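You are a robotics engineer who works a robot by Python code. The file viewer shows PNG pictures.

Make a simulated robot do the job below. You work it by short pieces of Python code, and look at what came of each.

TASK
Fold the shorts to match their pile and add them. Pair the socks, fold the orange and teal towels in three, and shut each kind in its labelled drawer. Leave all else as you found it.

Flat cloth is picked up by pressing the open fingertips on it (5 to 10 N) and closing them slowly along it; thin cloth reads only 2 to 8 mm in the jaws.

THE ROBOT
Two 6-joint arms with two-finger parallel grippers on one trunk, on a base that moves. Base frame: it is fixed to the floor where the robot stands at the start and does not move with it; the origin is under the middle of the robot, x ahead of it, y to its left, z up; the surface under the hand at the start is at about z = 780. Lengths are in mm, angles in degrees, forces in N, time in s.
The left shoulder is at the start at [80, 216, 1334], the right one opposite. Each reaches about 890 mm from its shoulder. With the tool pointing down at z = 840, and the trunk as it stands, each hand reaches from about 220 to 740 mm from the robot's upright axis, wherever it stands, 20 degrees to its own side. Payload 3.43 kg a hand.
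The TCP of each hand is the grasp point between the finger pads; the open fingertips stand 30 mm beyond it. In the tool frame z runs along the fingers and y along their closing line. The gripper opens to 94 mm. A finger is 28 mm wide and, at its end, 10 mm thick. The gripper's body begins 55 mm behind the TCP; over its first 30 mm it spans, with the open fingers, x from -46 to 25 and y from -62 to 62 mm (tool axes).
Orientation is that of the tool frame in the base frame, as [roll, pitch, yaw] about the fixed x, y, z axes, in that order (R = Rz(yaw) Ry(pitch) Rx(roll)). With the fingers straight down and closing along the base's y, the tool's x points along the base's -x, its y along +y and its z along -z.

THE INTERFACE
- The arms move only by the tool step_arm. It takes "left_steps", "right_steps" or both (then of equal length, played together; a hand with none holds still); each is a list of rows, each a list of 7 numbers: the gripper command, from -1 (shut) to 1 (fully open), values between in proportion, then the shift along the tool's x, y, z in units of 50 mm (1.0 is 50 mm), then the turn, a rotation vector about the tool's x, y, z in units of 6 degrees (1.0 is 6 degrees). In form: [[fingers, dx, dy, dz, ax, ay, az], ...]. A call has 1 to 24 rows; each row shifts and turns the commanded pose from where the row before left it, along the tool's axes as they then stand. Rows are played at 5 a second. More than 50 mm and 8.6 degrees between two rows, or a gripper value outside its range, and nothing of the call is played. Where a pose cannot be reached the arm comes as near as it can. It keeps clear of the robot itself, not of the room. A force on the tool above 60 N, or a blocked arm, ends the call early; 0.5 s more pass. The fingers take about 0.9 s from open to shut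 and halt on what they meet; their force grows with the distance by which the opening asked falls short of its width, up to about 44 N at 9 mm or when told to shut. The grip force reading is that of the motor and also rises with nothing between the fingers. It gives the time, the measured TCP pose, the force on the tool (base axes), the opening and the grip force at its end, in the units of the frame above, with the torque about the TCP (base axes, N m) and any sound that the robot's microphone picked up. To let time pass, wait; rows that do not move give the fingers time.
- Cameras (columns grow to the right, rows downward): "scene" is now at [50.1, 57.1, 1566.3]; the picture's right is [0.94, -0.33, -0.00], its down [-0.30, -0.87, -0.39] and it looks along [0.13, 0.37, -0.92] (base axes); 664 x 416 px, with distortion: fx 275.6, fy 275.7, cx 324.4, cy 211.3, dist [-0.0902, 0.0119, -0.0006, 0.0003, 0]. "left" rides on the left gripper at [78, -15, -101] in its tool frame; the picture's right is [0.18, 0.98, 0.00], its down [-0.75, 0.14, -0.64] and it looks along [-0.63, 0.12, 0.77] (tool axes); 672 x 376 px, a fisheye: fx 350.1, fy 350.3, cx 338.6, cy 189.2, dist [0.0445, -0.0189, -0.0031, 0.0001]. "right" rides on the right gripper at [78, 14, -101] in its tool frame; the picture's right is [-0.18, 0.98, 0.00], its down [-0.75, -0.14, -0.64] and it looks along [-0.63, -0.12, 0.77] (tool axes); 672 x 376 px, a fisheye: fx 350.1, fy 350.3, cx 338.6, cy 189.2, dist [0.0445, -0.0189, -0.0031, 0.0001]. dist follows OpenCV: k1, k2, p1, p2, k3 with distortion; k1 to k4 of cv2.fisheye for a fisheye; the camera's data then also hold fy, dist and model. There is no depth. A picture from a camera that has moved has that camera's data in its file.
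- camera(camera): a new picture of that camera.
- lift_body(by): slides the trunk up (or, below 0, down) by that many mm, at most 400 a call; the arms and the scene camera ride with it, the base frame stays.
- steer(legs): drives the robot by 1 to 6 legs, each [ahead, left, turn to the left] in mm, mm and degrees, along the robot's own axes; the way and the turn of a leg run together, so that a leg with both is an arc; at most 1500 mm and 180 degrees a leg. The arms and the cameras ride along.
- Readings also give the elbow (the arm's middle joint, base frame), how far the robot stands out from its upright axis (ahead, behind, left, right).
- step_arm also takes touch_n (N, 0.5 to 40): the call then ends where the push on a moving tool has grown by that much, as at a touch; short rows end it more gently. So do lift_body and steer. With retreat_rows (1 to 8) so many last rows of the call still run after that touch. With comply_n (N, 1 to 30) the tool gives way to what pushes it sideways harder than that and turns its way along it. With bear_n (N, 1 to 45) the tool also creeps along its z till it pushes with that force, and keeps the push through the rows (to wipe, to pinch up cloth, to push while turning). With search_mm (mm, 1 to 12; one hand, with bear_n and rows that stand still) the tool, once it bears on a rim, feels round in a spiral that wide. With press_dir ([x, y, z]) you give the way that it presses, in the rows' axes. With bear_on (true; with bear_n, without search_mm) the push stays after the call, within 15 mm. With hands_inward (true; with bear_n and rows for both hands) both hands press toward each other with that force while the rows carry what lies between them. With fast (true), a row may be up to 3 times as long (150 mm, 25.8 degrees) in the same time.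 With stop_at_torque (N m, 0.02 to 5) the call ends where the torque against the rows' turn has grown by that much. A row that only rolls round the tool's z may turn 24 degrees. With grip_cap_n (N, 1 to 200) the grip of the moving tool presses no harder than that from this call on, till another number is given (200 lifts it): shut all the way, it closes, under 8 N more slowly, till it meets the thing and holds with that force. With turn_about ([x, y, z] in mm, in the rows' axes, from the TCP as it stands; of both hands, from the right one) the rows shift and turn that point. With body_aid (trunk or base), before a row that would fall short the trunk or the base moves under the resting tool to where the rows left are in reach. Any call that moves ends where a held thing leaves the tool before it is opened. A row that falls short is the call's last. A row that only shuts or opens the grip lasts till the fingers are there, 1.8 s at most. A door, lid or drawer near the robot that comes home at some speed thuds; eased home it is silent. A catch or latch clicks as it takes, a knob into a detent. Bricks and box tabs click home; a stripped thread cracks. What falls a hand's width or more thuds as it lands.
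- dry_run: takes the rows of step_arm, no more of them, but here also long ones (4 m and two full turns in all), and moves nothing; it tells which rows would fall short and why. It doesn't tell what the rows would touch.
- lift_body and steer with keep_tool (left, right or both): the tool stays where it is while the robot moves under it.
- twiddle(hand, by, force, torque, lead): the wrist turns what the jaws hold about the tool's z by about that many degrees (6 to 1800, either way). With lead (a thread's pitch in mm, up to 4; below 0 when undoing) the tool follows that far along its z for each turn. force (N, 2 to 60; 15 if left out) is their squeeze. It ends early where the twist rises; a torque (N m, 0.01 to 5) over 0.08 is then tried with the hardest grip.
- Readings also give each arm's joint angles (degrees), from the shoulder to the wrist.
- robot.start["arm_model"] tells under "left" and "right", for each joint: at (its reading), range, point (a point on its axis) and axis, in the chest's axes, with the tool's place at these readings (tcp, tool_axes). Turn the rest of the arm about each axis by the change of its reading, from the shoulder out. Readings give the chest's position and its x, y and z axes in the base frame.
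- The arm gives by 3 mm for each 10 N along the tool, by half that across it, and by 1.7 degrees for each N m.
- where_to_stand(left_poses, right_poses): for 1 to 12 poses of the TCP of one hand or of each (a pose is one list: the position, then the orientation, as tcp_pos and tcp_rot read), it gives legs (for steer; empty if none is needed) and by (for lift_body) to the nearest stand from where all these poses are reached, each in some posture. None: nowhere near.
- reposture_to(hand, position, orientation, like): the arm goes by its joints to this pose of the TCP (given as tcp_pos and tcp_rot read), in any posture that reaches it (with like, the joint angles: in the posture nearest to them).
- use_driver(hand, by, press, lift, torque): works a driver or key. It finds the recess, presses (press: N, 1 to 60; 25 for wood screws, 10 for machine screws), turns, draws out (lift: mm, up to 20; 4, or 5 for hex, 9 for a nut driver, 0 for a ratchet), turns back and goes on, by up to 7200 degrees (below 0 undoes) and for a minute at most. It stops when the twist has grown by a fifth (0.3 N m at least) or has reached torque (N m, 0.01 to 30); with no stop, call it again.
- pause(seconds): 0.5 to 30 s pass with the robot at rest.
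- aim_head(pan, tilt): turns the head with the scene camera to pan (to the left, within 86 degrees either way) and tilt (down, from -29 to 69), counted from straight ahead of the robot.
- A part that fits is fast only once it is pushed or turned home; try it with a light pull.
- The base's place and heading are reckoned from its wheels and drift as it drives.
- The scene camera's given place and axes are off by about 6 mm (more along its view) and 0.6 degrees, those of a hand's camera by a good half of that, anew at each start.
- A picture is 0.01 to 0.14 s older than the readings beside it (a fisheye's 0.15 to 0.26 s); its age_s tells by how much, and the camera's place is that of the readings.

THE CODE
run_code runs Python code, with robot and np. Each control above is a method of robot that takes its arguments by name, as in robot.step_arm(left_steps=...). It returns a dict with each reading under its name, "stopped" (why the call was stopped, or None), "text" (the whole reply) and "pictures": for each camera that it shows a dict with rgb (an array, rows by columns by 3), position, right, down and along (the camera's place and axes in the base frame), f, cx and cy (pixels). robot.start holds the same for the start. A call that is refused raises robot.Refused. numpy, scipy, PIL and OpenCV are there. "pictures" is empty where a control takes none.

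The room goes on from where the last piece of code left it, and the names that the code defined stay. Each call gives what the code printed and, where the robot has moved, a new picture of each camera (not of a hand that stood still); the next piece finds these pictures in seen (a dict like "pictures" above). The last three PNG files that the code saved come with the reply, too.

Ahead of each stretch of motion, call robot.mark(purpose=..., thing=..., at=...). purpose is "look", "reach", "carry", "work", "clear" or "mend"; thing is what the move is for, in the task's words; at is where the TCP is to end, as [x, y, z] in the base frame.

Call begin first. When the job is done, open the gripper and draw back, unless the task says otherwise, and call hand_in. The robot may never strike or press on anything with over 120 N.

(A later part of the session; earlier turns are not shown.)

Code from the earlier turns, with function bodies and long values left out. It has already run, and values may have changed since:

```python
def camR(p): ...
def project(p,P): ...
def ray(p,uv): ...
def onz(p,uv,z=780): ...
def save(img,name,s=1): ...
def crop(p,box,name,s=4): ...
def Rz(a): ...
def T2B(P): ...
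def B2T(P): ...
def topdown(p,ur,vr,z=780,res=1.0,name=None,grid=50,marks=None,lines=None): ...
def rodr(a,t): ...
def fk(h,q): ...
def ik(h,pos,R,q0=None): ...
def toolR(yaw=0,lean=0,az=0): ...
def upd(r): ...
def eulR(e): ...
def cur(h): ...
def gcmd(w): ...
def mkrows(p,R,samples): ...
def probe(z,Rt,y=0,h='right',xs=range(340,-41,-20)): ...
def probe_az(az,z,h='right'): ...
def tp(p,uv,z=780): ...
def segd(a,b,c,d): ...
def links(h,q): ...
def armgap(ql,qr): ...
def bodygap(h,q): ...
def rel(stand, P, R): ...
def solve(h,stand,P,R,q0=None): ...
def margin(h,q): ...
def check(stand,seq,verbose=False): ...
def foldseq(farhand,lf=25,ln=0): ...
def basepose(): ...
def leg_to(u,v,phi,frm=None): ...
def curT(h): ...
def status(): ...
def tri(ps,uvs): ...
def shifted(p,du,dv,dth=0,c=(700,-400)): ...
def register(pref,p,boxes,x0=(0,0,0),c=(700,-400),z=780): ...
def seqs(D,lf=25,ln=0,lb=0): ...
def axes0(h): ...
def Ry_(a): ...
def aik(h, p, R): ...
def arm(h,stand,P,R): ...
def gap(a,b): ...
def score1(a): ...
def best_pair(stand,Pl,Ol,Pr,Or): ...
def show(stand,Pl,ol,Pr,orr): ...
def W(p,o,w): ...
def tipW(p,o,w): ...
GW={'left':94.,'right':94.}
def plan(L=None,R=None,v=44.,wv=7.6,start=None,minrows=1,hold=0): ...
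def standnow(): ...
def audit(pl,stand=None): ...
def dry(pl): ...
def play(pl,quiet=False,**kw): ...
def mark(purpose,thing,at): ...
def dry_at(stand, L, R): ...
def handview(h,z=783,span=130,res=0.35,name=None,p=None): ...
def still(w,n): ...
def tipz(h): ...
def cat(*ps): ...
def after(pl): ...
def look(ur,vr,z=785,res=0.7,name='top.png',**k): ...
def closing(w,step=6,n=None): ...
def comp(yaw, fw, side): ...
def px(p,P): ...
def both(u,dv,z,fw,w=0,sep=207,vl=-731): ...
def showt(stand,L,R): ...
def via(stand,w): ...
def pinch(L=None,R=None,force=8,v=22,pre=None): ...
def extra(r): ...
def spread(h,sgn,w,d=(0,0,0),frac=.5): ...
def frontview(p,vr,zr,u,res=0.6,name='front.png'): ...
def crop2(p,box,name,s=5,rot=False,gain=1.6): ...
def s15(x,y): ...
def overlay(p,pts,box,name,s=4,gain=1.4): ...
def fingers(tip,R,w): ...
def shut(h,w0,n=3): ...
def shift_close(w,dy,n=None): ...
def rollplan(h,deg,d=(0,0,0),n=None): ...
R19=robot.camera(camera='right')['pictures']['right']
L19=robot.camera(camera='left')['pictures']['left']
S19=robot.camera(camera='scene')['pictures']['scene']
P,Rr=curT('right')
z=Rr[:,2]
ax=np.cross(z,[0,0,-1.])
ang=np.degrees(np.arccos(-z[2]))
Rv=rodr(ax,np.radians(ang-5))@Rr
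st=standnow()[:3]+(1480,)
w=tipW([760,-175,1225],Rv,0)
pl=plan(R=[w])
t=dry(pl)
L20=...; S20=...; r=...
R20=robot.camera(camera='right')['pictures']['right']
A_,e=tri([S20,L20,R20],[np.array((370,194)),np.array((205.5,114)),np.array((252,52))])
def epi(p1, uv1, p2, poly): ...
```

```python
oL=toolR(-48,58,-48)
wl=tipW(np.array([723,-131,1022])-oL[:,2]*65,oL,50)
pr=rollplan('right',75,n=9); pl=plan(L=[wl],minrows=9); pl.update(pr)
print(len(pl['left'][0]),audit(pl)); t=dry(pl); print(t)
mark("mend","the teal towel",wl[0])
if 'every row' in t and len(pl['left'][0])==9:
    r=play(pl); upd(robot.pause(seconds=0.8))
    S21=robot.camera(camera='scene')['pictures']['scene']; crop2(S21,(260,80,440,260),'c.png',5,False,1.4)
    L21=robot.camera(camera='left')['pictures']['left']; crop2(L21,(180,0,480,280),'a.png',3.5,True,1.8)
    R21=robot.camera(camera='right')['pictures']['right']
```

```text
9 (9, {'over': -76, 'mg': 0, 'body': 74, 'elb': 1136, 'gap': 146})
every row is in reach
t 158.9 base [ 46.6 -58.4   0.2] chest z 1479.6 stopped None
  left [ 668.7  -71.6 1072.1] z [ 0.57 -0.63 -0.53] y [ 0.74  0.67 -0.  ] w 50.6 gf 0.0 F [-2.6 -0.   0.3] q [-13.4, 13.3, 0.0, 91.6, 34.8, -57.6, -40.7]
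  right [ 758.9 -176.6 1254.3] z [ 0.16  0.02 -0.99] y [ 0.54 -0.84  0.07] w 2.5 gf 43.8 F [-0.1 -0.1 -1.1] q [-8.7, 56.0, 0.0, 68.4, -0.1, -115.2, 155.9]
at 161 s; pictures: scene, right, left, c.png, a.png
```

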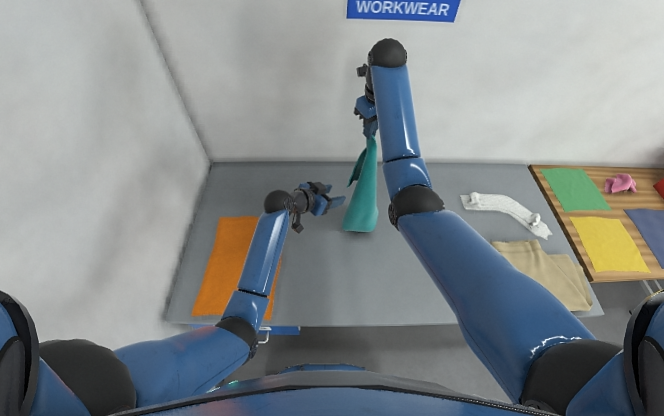

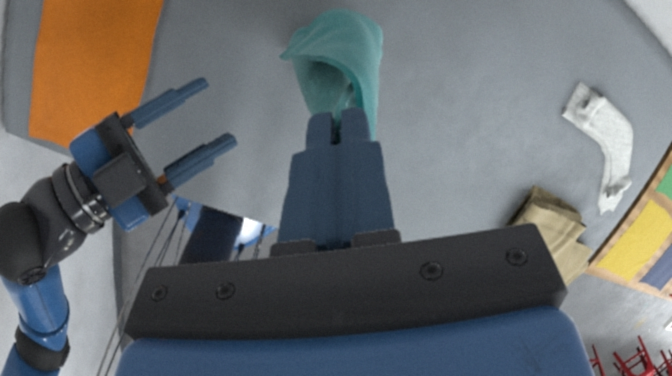

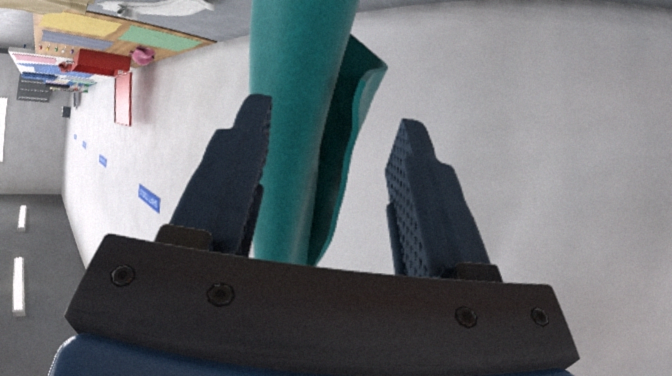

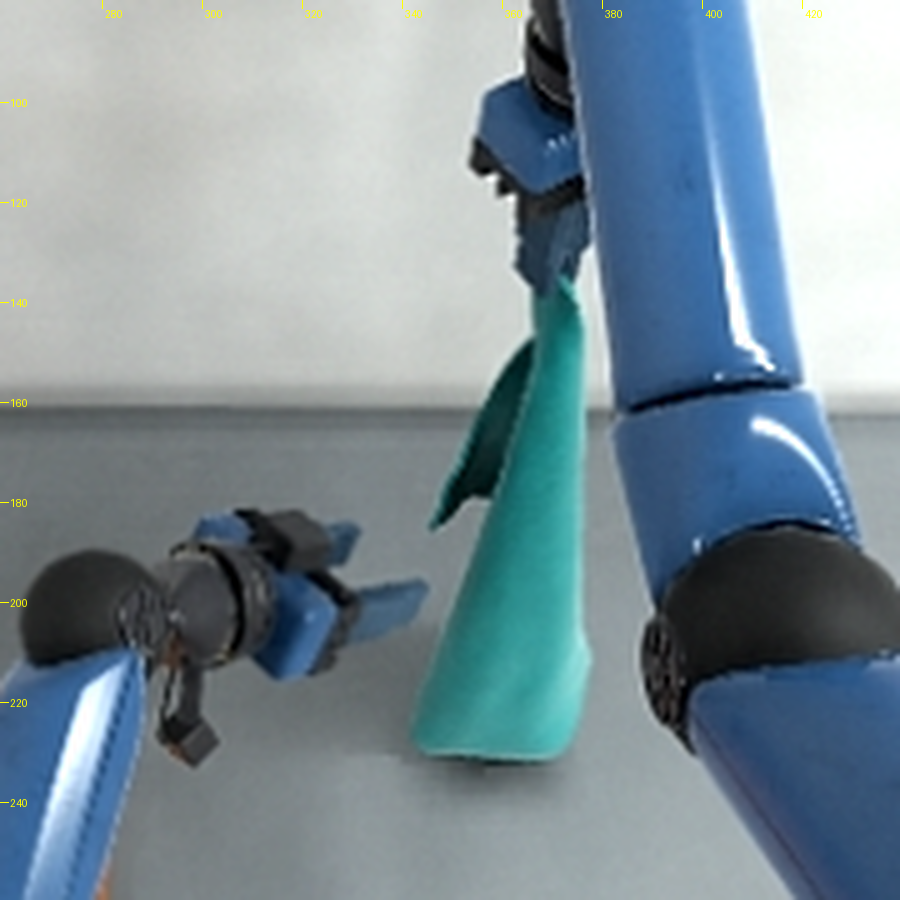

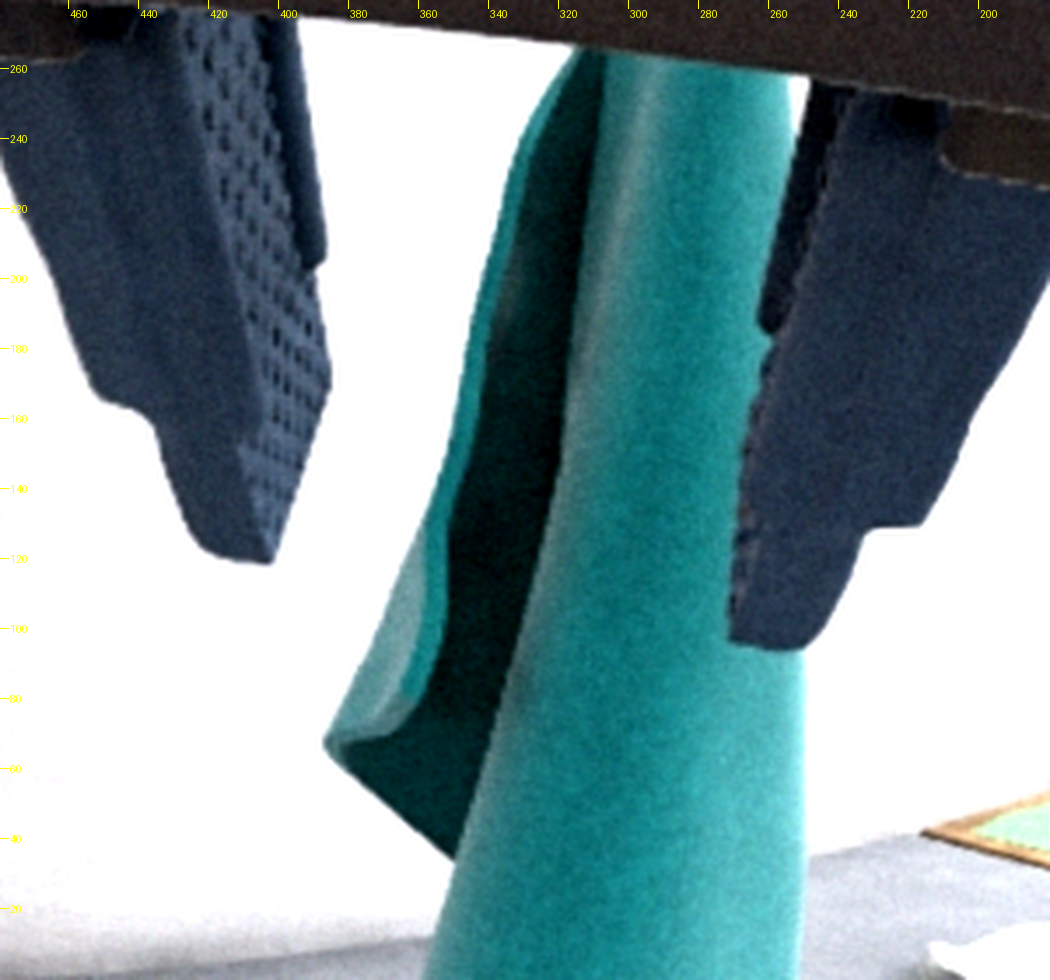

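```python
print(tri([S21,R21],[np.array((345.5,185.5)),np.array((279,57))]))
for c in [(360,80),(366,73),(387,67)]: print(c,tri([S21,R21,L21],[np.array((345.5,185.5)),np.array((279,57)),np.array(c)]))
print(epi(L21,(355,115),R21,[(279,57),(295,55),(320,57),(345,66),(357,85)]),epi(L21,(343,180),R21,[(279,57),(295,55),(320,57),(345,66),(357,85)]))
print(epi(L21,(350,33),S21,[(345.5,185.5),(352,179),(357,179)]))
crop2(R21,(250,0,420,140),'b.png',6,False,1.4)
```

```text
(array([ 747.29666952, -128.3202263 , 1029.31350181]), [array([0.2, 0. ]), array([-0.8, -0.4])])
(360, 80) (array([ 746.79182798, -129.61804874, 1021.5878902 ]), [array([0.5, 1.7]), array([ 1.3, -0.8]), array([5.3, 6.9])])
(366, 73) (array([ 748.04984286, -128.88601254, 1017.77643668]), [array([0.2, 2.1]), array([ 1.5, -2.9]), array([2.2, 8.6])])
(387, 67) (array([ 751.79083687, -125.70547213, 1012.7637124 ]), [array([-0.9,  2.2]), array([ 0.3, -8.2]), array([-10.3,   8.6])])
(array([ 755., -142., 1039.]), np.float64(0.0)) (array([ 767., -153., 1086.]), np.float64(0.2))
(array([ 804., -184.,  973.]), np.float64(37.3))
at 161 s; pictures: b.png
```

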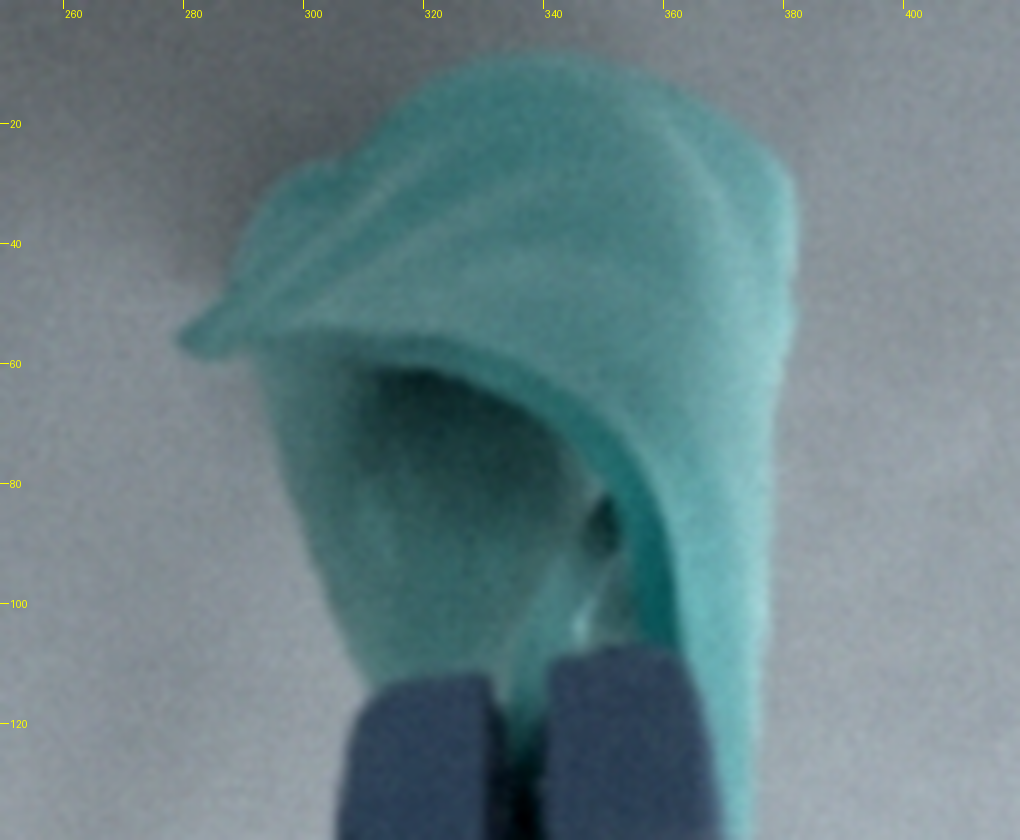

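```python
T=np.array([762,-146,1019.])
mark("mend","the teal towel",T-oL[:,2]*30)
pl=plan(L=[tipW(T-oL[:,2]*45,oL,30),tipW(T,oL,28)],v=20); print(audit(pl)); t=dry(pl); print(t)
if 'every row' in t:
    r=play(pl); upd(robot.pause(seconds=0.5))
    L22=robot.camera(camera='left')['pictures']['left']; crop2(L22,(200,0,480,220),'a.png',3.5,True,1.8)
    R22=robot.camera(camera='right')['pictures']['right']; crop2(R22,(180,0,420,160),'b.png',5,False,1.4)
```

```text
(7, {'over': -59, 'mg': 58, 'body': 78, 'elb': 1139, 'gap': 112})
every row is in reach
t 162.6 base [ 46.6 -58.4   0.2] chest z 1479.7 stopped None
  left [ 745.3 -126.9 1035. ] z [ 0.57 -0.63 -0.53] y [0.74 0.67 0.  ] w 29.6 gf 0.0 F [-2.2 -0.8 -0.8] q [-17.3, 28.8, 0.0, 61.4, 39.2, -43.5, -48.2]
  right [ 758.1 -176.2 1253.9] z [ 0.16  0.02 -0.99] y [ 0.54 -0.84  0.07] w 2.5 gf 44.2 F [-0.1 -0.6 -1.3] q [-8.7, 55.9, 0.0, 68.6, -0.1, -115.3, 155.7]
at 165 s; pictures: scene, left, a.png, b.png
```

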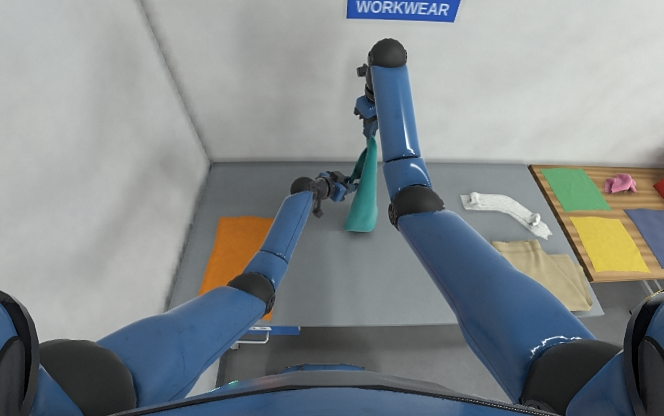

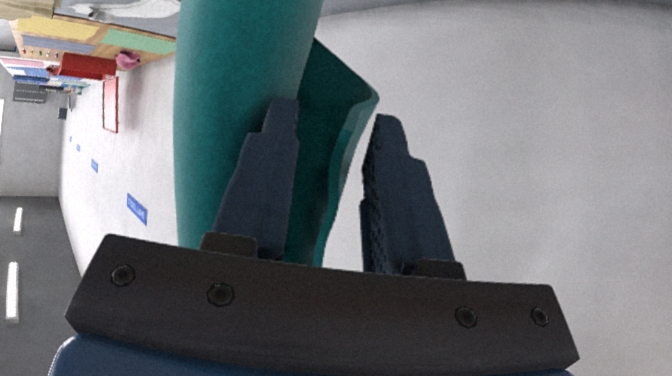

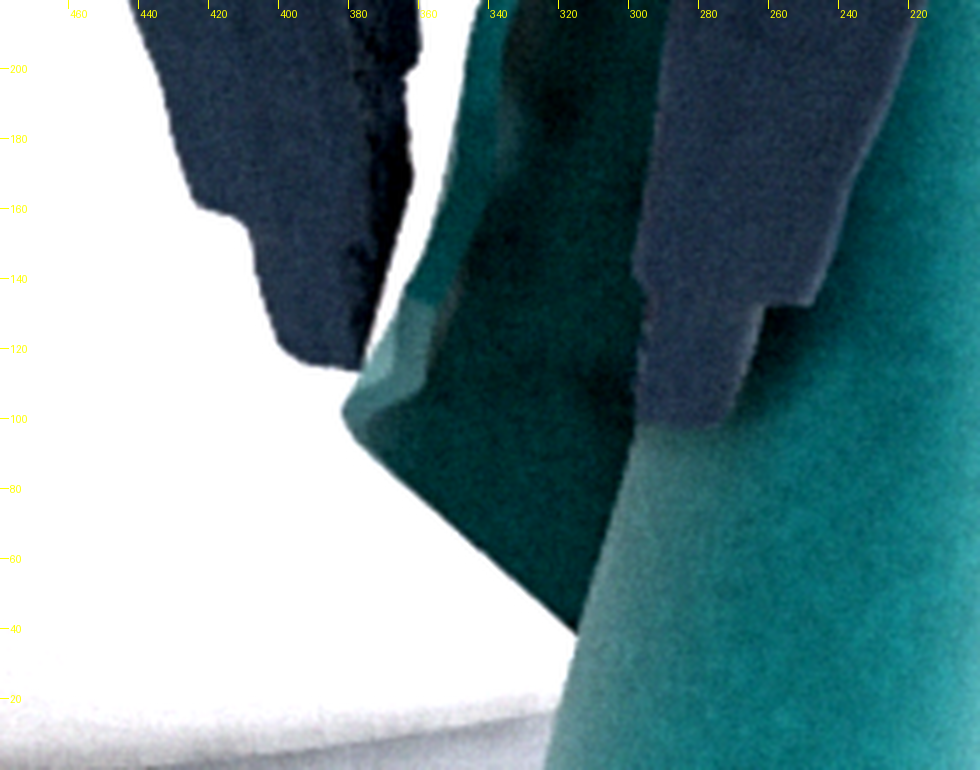

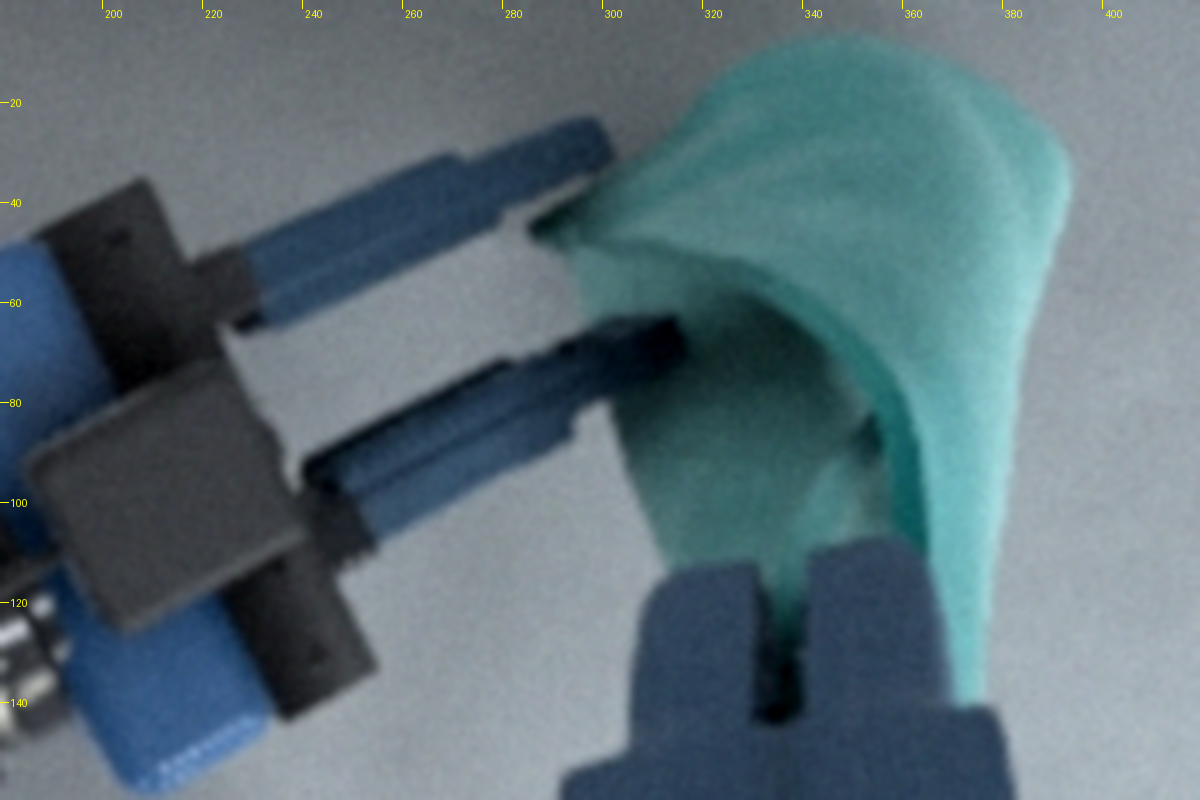

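```python
P,Rl=curT('left')
rows=[[gcmd(18),0,4/50,0.002,0,0,0],[gcmd(18),0,1/50,2/50,0,0,0],[gcmd(18),0,0,4/50,0,0,0],[gcmd(18),0,0,4/50,0,0,0],[gcmd(18),0,0,0.002,0,0,0],[-1,0,0,0,0,0,0],[-1,0,0,0,0,0,0]]
mark("mend","the teal towel",P+Rl[:,2]*10+Rl[:,1]*5)
r=upd(robot.step_arm(left_steps=rows)); extra(r); GW['left']=0; status()
L22=robot.camera(camera='left')['pictures']['left']; crop2(L22,(200,0,480,220),'a.png',3.5,True,1.8)
R22=robot.camera(camera='right')['pictures']['right']; crop2(R22,(180,0,420,160),'b.png',5,False,1.4)
```

```text
t 167.5 base [ 46.6 -58.4   0.2] chest z 1479.7 stopped None
  left [ 755.  -130.3 1030. ] z [ 0.57 -0.63 -0.53] y [ 0.74  0.67 -0.  ] w 6.1 gf 44.4 F [-1.5  0.3  1.2] q [-17.4, 31.1, 0.0, 56.7, 40.9, -41.7, -50.4]
  right [ 758.3 -176.4 1253.6] z [ 0.16  0.02 -0.99] y [ 0.54 -0.84  0.07] w 2.5 gf 43.7 F [-0.3 -0.6 -1.4] q [-8.7, 55.9, 0.0, 68.6, -0.1, -115.2, 155.7]
at 169 s; pictures: scene, left, a.png, b.png
```

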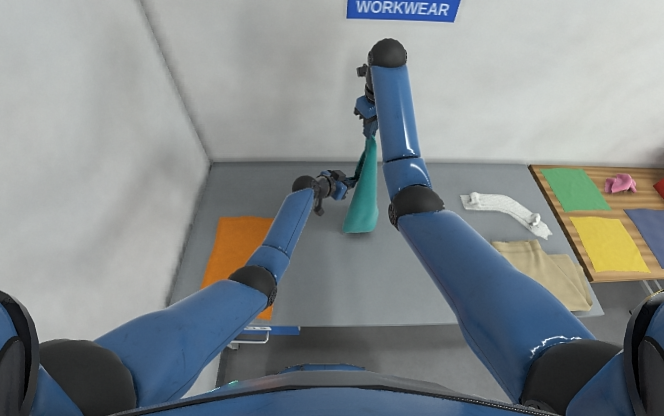

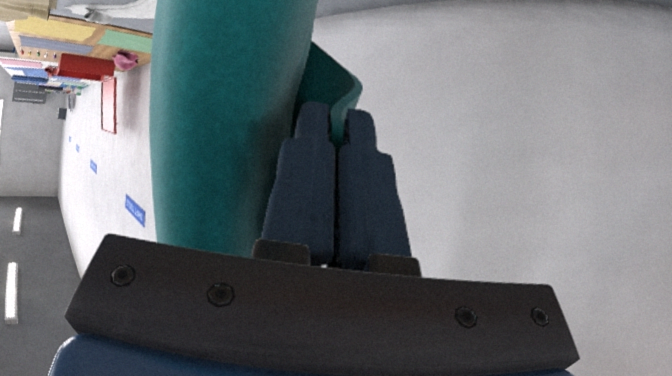

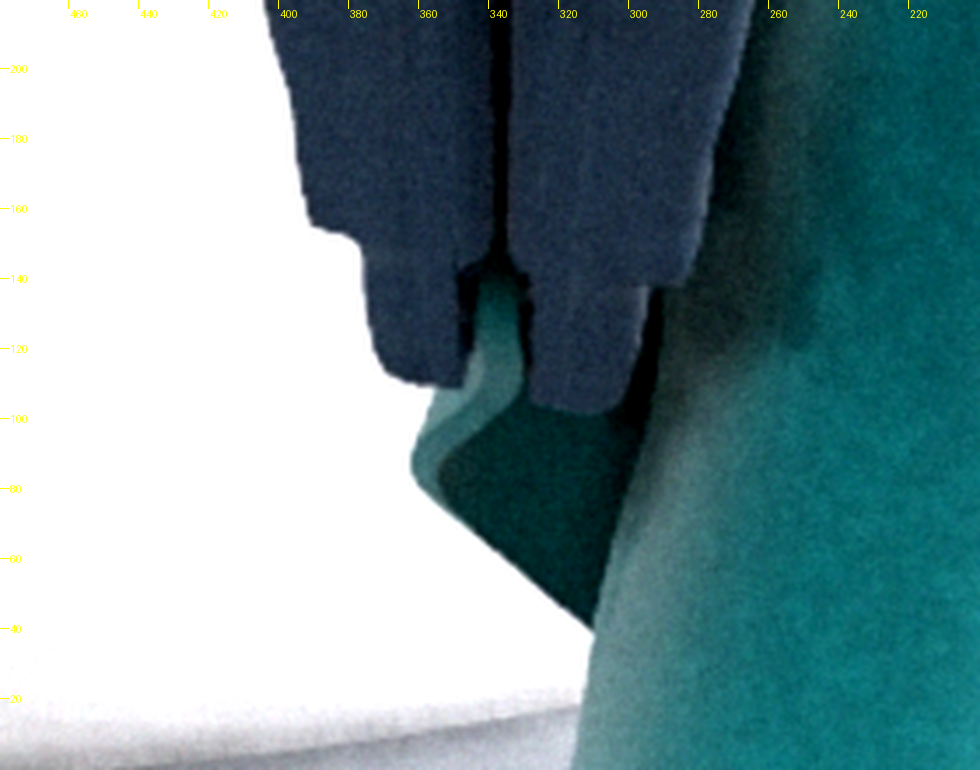

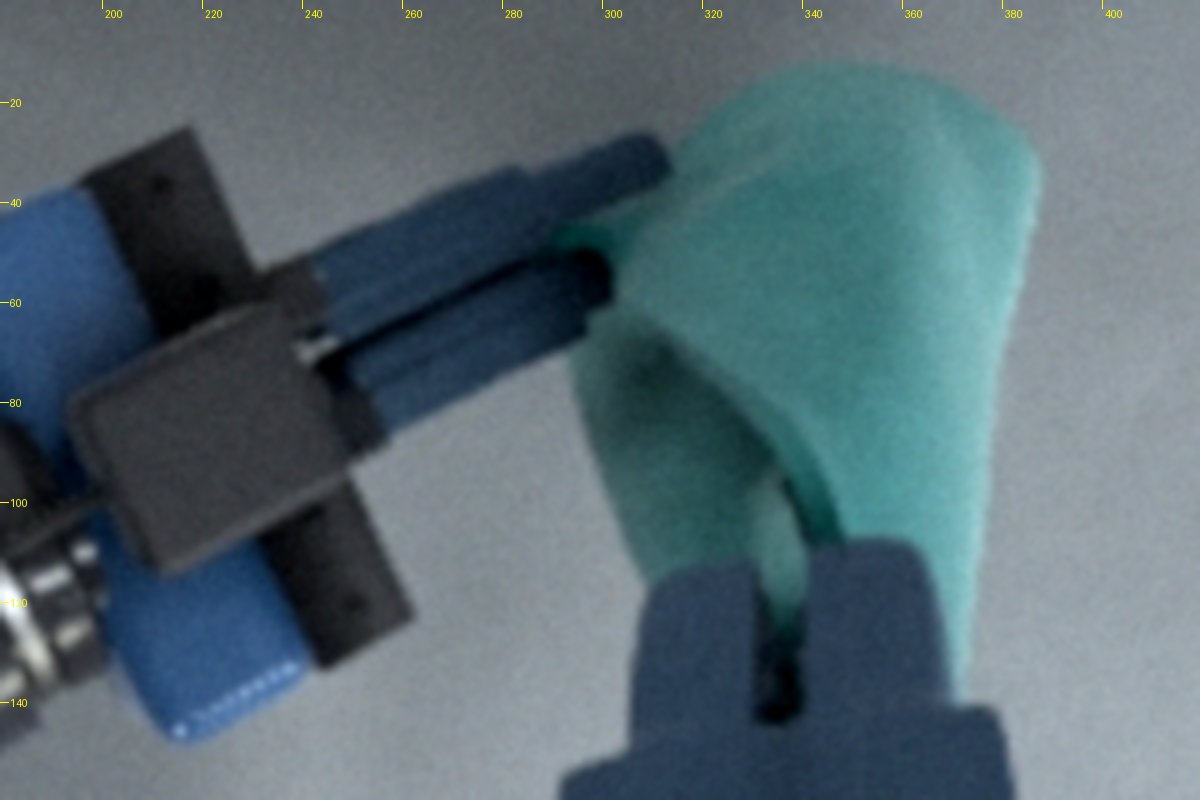

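```python
def tipdist(pl): return [round(np.linalg.norm((a[0]+a[1][:,2]*30)-(b[0]+b[1][:,2]*30))) for a,b in zip(pl['left'][1],pl['right'][1])]
pr=rollplan('right',-236,n=13)
p1=plan(L=[tipW([768,-95,1035],(-58,52,-48),0),tipW([765,-32,1080],(-72,42,-42),0)],minrows=13); p1.update(pr)
p2=plan(L=[tipW([765,28,1160],comp(-90,28,-16),0),tipW([765,36,1205],comp(-90,32,-10),0)],R=[tipW([765,-175,1212],comp(90,22,6),0),tipW([765,-178,1205],comp(90,32,10),0)],start=after(p1),v=30)
pl=cat(p1,p2); print(audit(pl),tipdist(pl),len(p1['left'][0])); t=dry(pl); print(t)
mark("work","the teal towel",p2['left'][1][-1][0])
if 'every row' in t:
    r=play(pl); upd(robot.pause(seconds=0.6)); print(tipz('left'),tipz('right'))
    S23=robot.camera(camera='scene')['pictures']['scene']; crop2(S23,(230,80,430,280),'c.png',5,False,1.4)
```

```text
(20, {'over': -51, 'mg': 0, 'body': 118, 'elb': 1182, 'gap': 115}) [211, 209, 207, 206, 206, 205, 205, 204, 204, 204, 204, 204, 203, 205, 207, 209, 210, 210, 212, 214] 13
every row is in reach
t 173.6 base [ 46.6 -58.4   0.2] chest z 1479.7 stopped None
  left [ 747.5   40.7 1229.8] z [ 0.52 -0.17 -0.83] y [ 0.85 -0.    0.53] w 6.1 gf 43.7 F [-1.2 -0.6 -1.9] q [-9.1, 38.6, 0.0, 92.6, 5.3, -98.0, -81.8]
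  right [ 749.3 -183.5 1230.8] z [ 0.52  0.17 -0.84] y [-0.85 -0.   -0.53] w 2.5 gf 43.9 F [-0.3  0.9 -0.2] q [-5.9, 38.5, 0.0, 93.1, 6.9, -99.0, -83.7]
[ 763.4   35.7 1204.6] [ 765.  -178.2 1205.6]
at 175 s; pictures: scene, right, left, c.png
```

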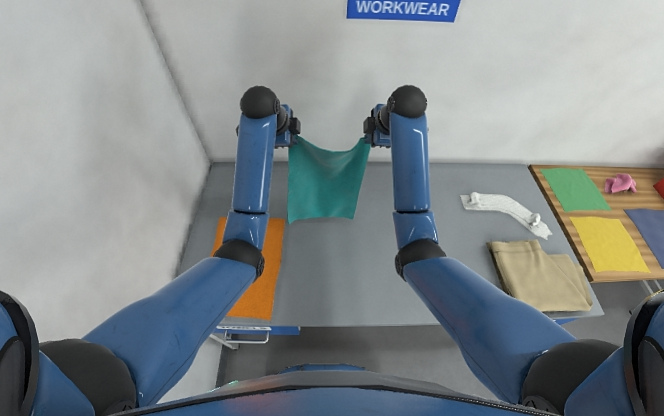

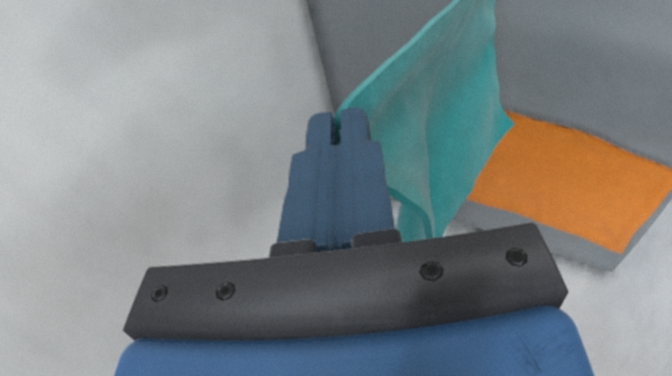

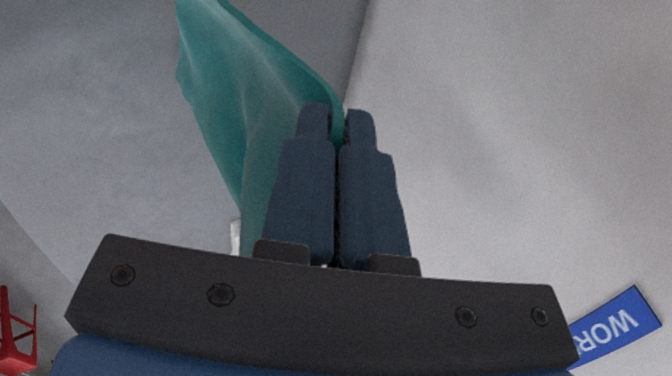

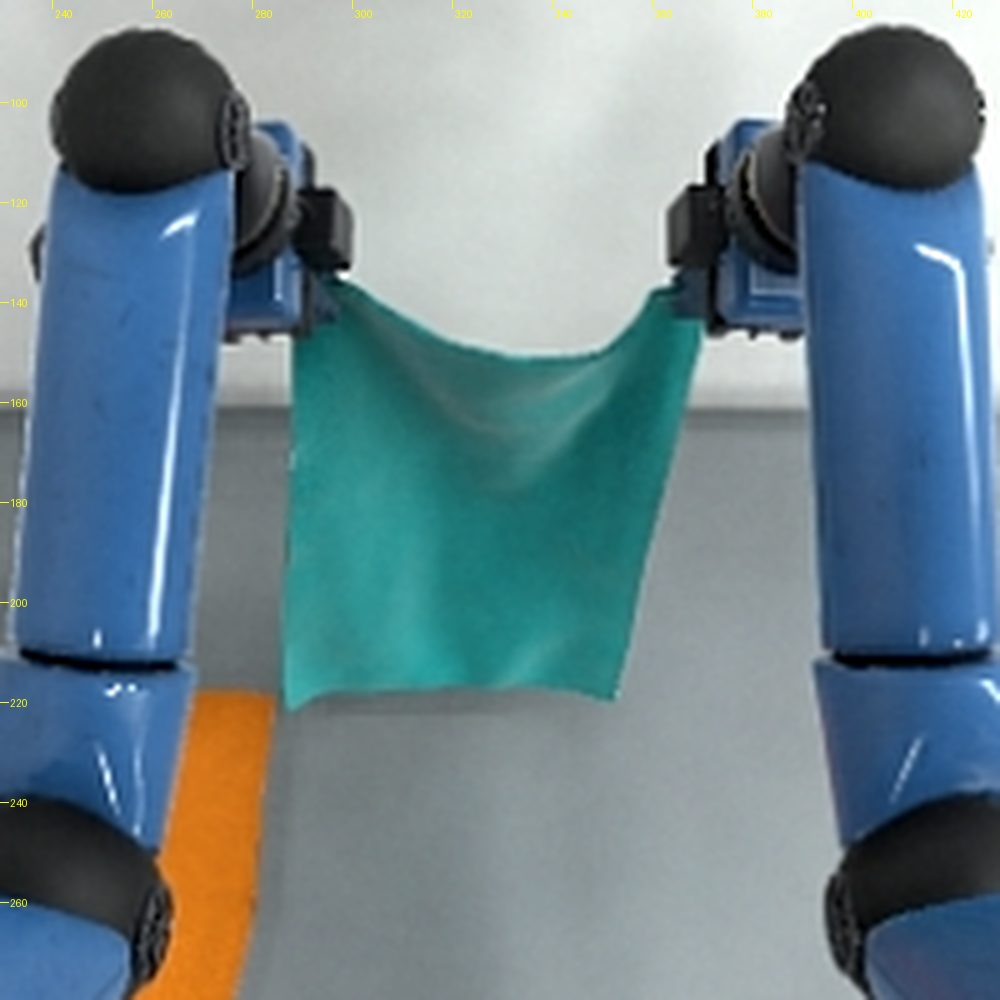

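```python
def both2(u,vc,z,fw,sep,w=0,side=10): return tipW([u,vc+sep/2,z],comp(-90,fw,-side),w),tipW([u,vc-sep/2,z],comp(90,fw,side),w)
def plan2(wp,**k): return plan(L=[a for a,b in wp],R=[b for a,b in wp],**k)
pl=plan2([both2(805,-80,1178,32,230),both2(748,-80,1132,33,231),both2(575,-80,962,38,231),both2(402,-80,797,43,231)],v=32)
print(audit(pl)); t=dry(pl); print(t)
mark("work","the teal towel",pl['left'][1][-1][0])
if 'every row' in t:
    r=play(pl); print(tipz('left'),tipz('right'))
    S24=look((330,900),(-300,450),z=783,res=0.6)
```

```text
(21, {'over': -112, 'mg': 19, 'body': 34, 'elb': 1115, 'gap': 140})
every row is in reach
t 181.9 base [ 46.6 -58.4   0.2] chest z 1479.7 stopped None
  left [383.1  40.4 818. ] z [ 0.67 -0.18 -0.72] y [0.73 0.   0.68] w 6.1 gf 44.3 F [-0.1  0.5 -0.8] q [-34.5, -26.2, 0.0, 90.1, -33.1, -25.3, -34.3]
  right [ 381.6 -201.   818.3] z [ 0.67  0.18 -0.72] y [-0.73 -0.   -0.68] w 2.5 gf 44.1 F [-0.6  0.7 -0.2] q [-17.7, -29.1, 0.0, 91.7, -6.5, -18.7, -71.0]
[403.3  35.1 796.4] [ 401.8 -195.7  796.7]
at 183 s; pictures: scene, right, left, top.png
```

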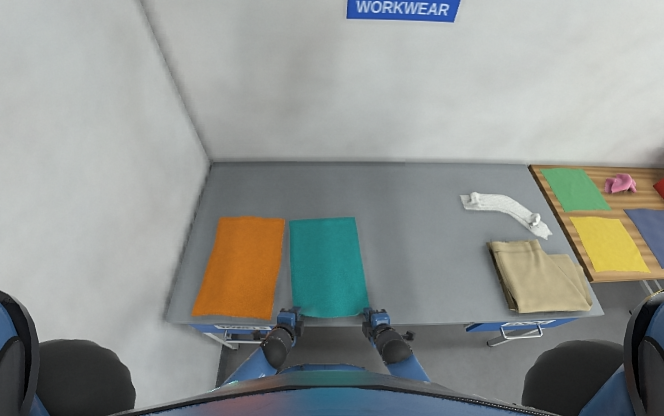

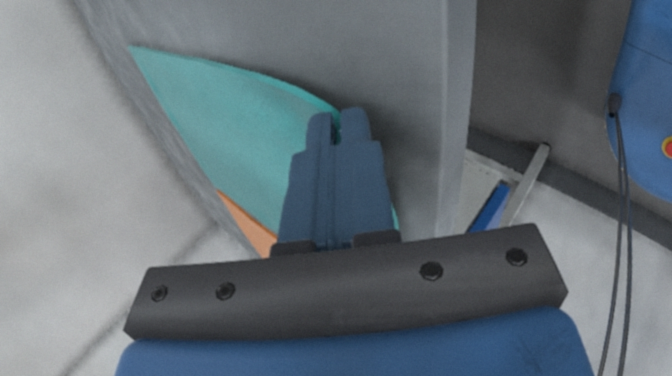

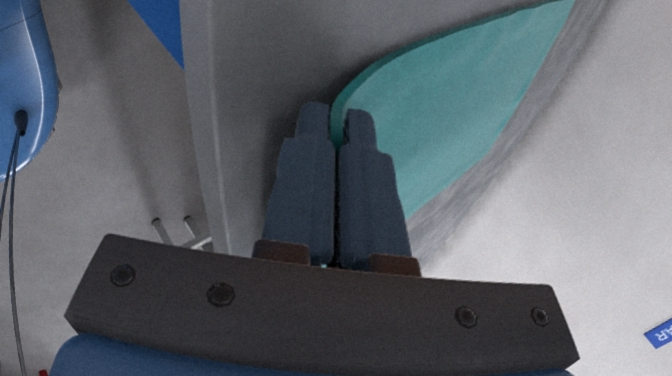

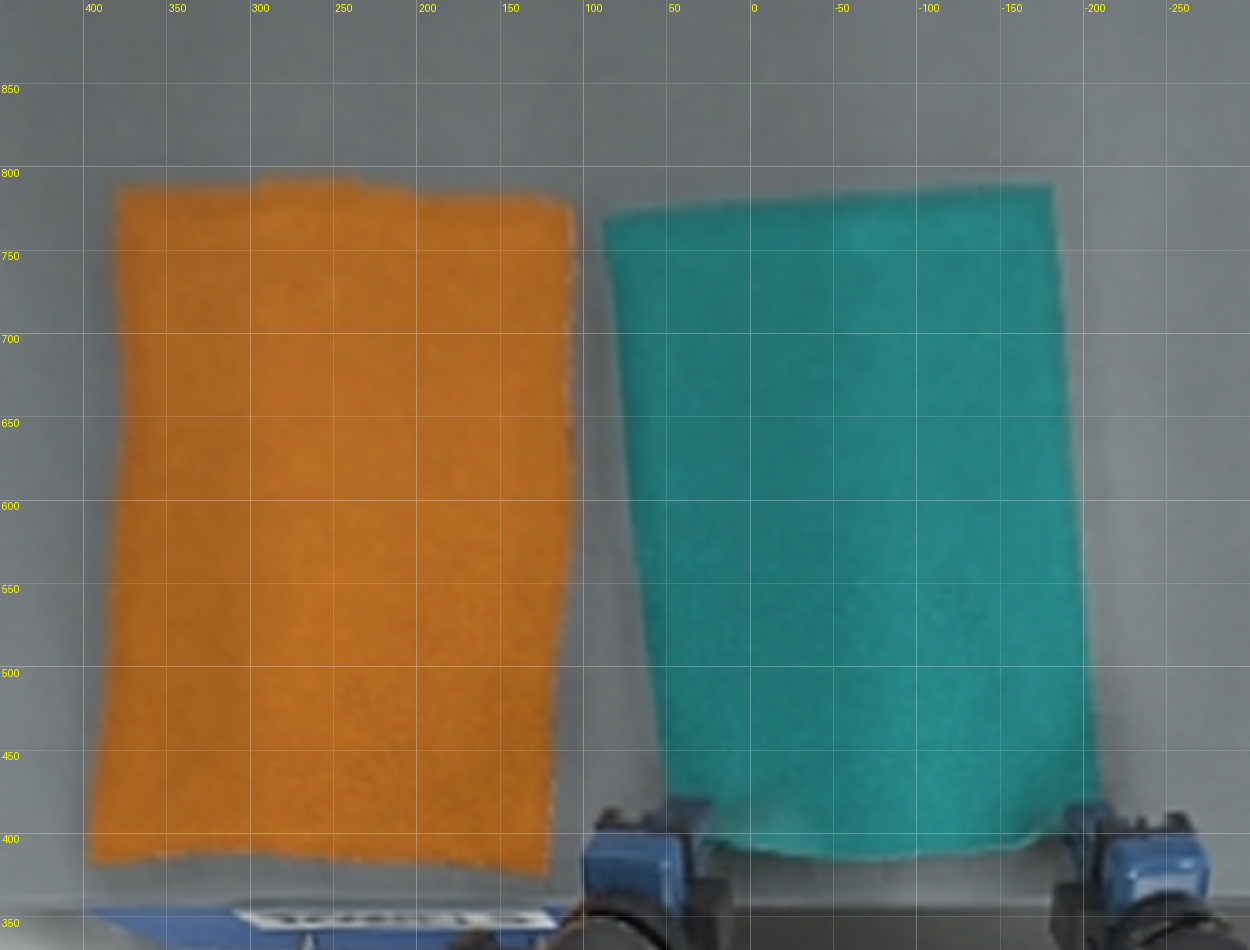

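```python
mark("clear","the teal towel",[375,50,880])
p1=plan2([both2(397,-80,800,43,231,w=24)],minrows=2,hold=2)
p2=plan2([both2(380,-80,820,42,235,w=30),both2(400,-70,880,38,300,w=40)],start=after(p1),v=28)
pl=cat(p1,p2); print(audit(pl)); t=dry(pl); print(t)
if 'every row' in t:
    r=play(pl,quiet=True); S25=robot.camera(camera='scene')['pictures']['scene']
    mark("reach","the TOWELS drawer",[90,170,900])
    r=upd(robot.steer(legs=[leg_to(-245,35,0)])); extra(r); status()
    S26=look((250,900),(-300,550),z=783,res=0.7)
    crop2(S26,(200,190,340,290),'c.png',8,False,1.3)
```

```text
(9, {'over': -152, 'mg': 30, 'body': 38, 'elb': 1138, 'gap': 150})
every row is in reach
t 188.4 base [-234.9   28.9   -0.3] chest z 1479.6 stopped None
  left [101.5 173.6 902.7] z [ 0.61 -0.17 -0.78] y [ 0.79 -0.    0.62] w 41.1 gf 0.0 F [-0.4 -0.1 -0.9] q [-16.0, -33.7, 0.0, 113.0, 0.0, -40.1, -77.5]
  right [ 100.  -136.5  902.7] z [ 0.6   0.17 -0.78] y [-0.79  0.01 -0.61] w 38.5 gf 0.0 F [-0.3  0.7  0.4] q [-6.0, -34.5, 0.0, 113.6, 9.3, -40.9, -92.0]
at 188 s; pictures: scene, right, left, top.png, c.png
```

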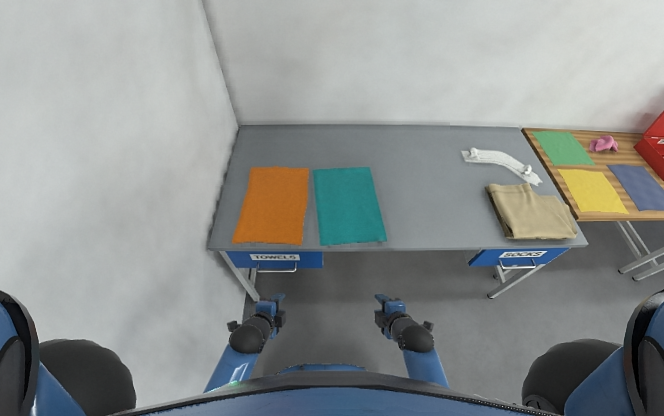

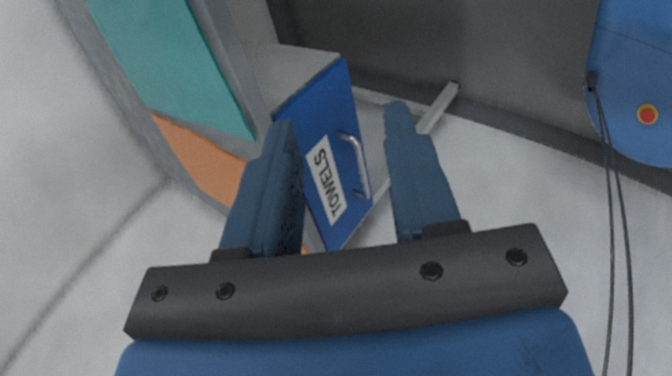

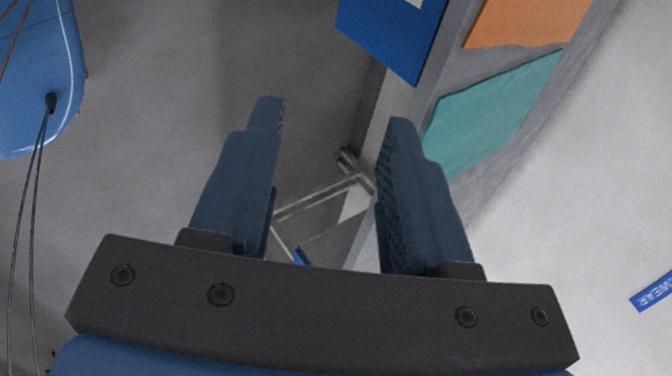

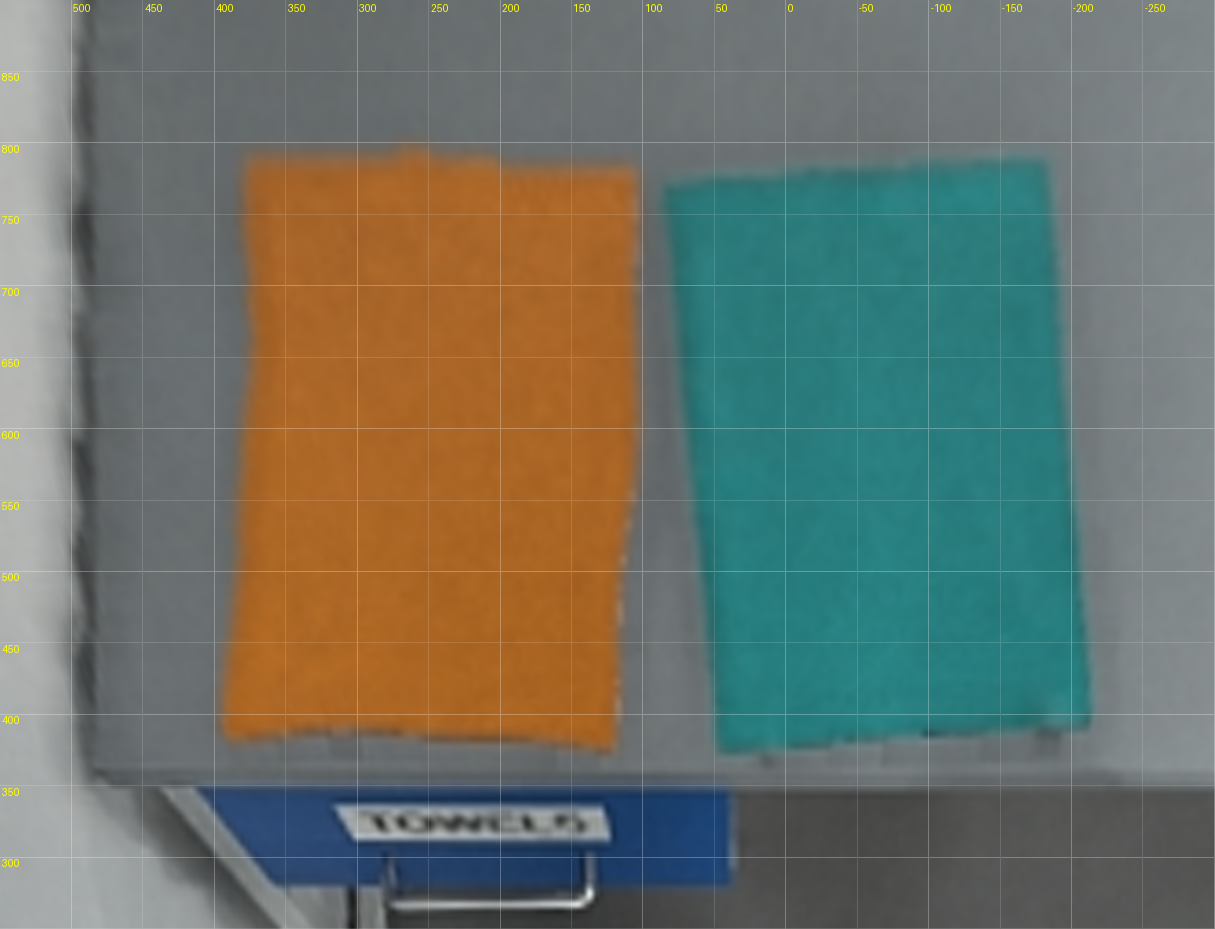

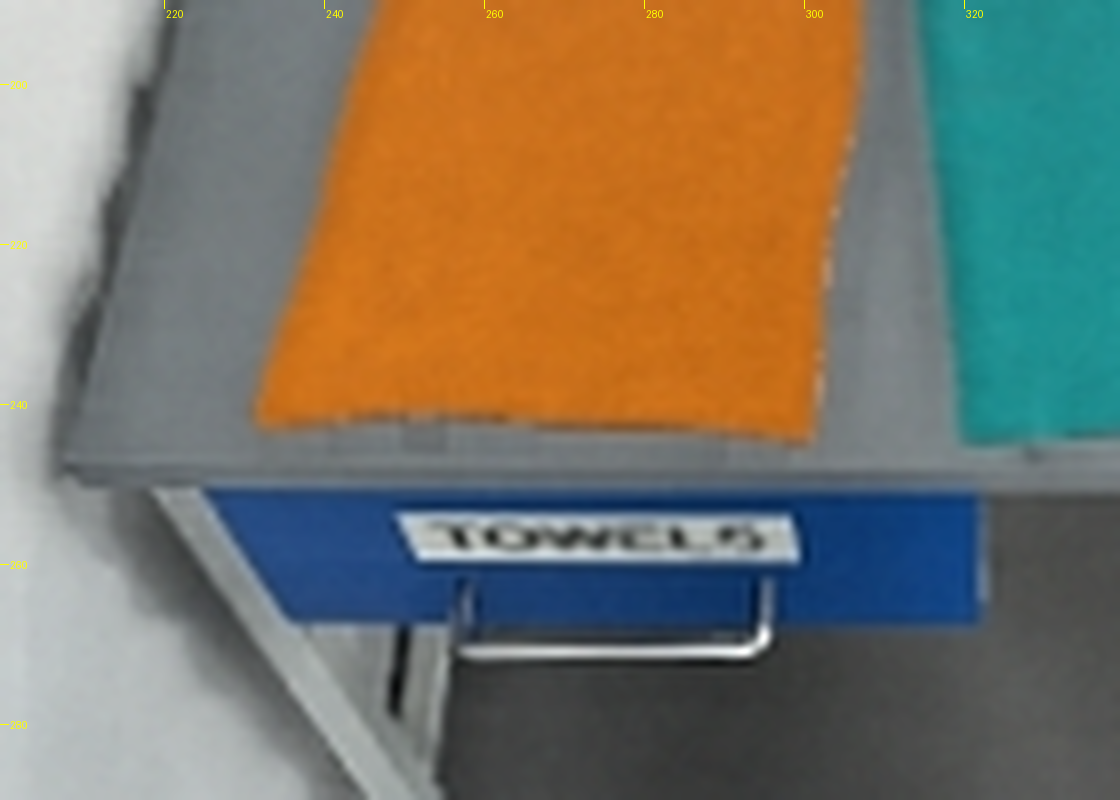

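```python
R26=robot.camera(camera='right')['pictures']['right'];L26=robot.camera(camera='left')['pictures']['left']
for n,a,b in [('cornerR',(294.5,270.3),(356,142)),('cornerL',(256.5,270.5),(368,195)),('rootR',(295.3,262),(339,135)),('rootL',(258,262.5),(355,193)),('panelBR',(321.7,267.5),(346,59))]:
    print(n,tri([S26,R26],[np.array(a),np.array(b)]))
print('panelBR',tri([S26,R26,L26],[np.array((321.7,267.5)),np.array((346,59)),np.array((335,27))]),'TR',tri([R26,L26],[np.array((274,113)),np.array((416,86))]))
crop2(R26,(260,30,420,260),'b.png',4,False,1.4)
for cz in (1240,1200,1280):
  st=standnow()[:3]+(cz,)
  for u in (345,200,45): showt(st,tipW([u,232,630],comp(-90,58,0),30),None)
```

```text
cornerR (array([326.70333069, 156.85270173, 639.5857543 ]), [array([-0.3,  0.7]), array([-1.9, -0.6])])
cornerL (array([334.27539213, 320.62559278, 624.33173626]), [array([-0.1,  0.1]), array([-0.2, -0.1])])
rootR (array([364.63112542, 156.33060855, 637.36238193]), [array([-0.5,  0.9]), array([-2.4, -0.8])])
rootL (array([363.05906404, 317.10573583, 634.68466822]), [array([-0.4,  0.9]), array([-1.9, -0.6])])
panelBR (array([367.62876317,  43.52819177, 574.5984891 ]), [array([-0.3,  0.6]), array([-1.7, -0.7])])
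panelBR (array([368.12056441,  44.3120081 , 571.2632423 ]), [array([-0.5,  0.8]), array([-0.7, -1.3]), array([1.6, 0.4])]) TR (array([376.63128103,  40.43347594, 735.54784975]), [array([-1.6,  0.7]), array([-1.7, -0.7])])
L q[-2, -5, 0, 80, -7, -16, -82] over -113 mg 60 body 41 elb 875 | R - | gap 
L q[-4, -27, 0, 96, -18, -12, -70] over -174 mg 39 body 36 elb 899 | R - | gap 
L q[-91, -46, 0, 102, -62, -74, 30] over -198 mg 15 body 38 elb 960 | R - | gap 
L q[-2, -7, 0, 89, -5, -24, -84] over -146 mg 57 body 37 elb 835 | R - | gap 
L q[-4, -29, 0, 106, -12, -19, -76] over -212 mg 36 body 39 elb 865 | R - | gap 
L q[-91, -49, 0, 111, -61, -77, 25] over -238 mg 15 body 38 elb 936 | R - | gap 
L q[-2, -2, 0, 68, -13, -8, -75] over -78 mg 63 body 47 elb 916 | R - | gap 
L q[-4, -23, 0, 86, -38, -6, -50] over -136 mg 42 body 33 elb 932 | R - | gap 
L q[-91, -41, 0, 92, -63, -71, 35] over -158 mg 15 body 38 elb 983 | R - | gap
at 188 s; pictures: b.png
```

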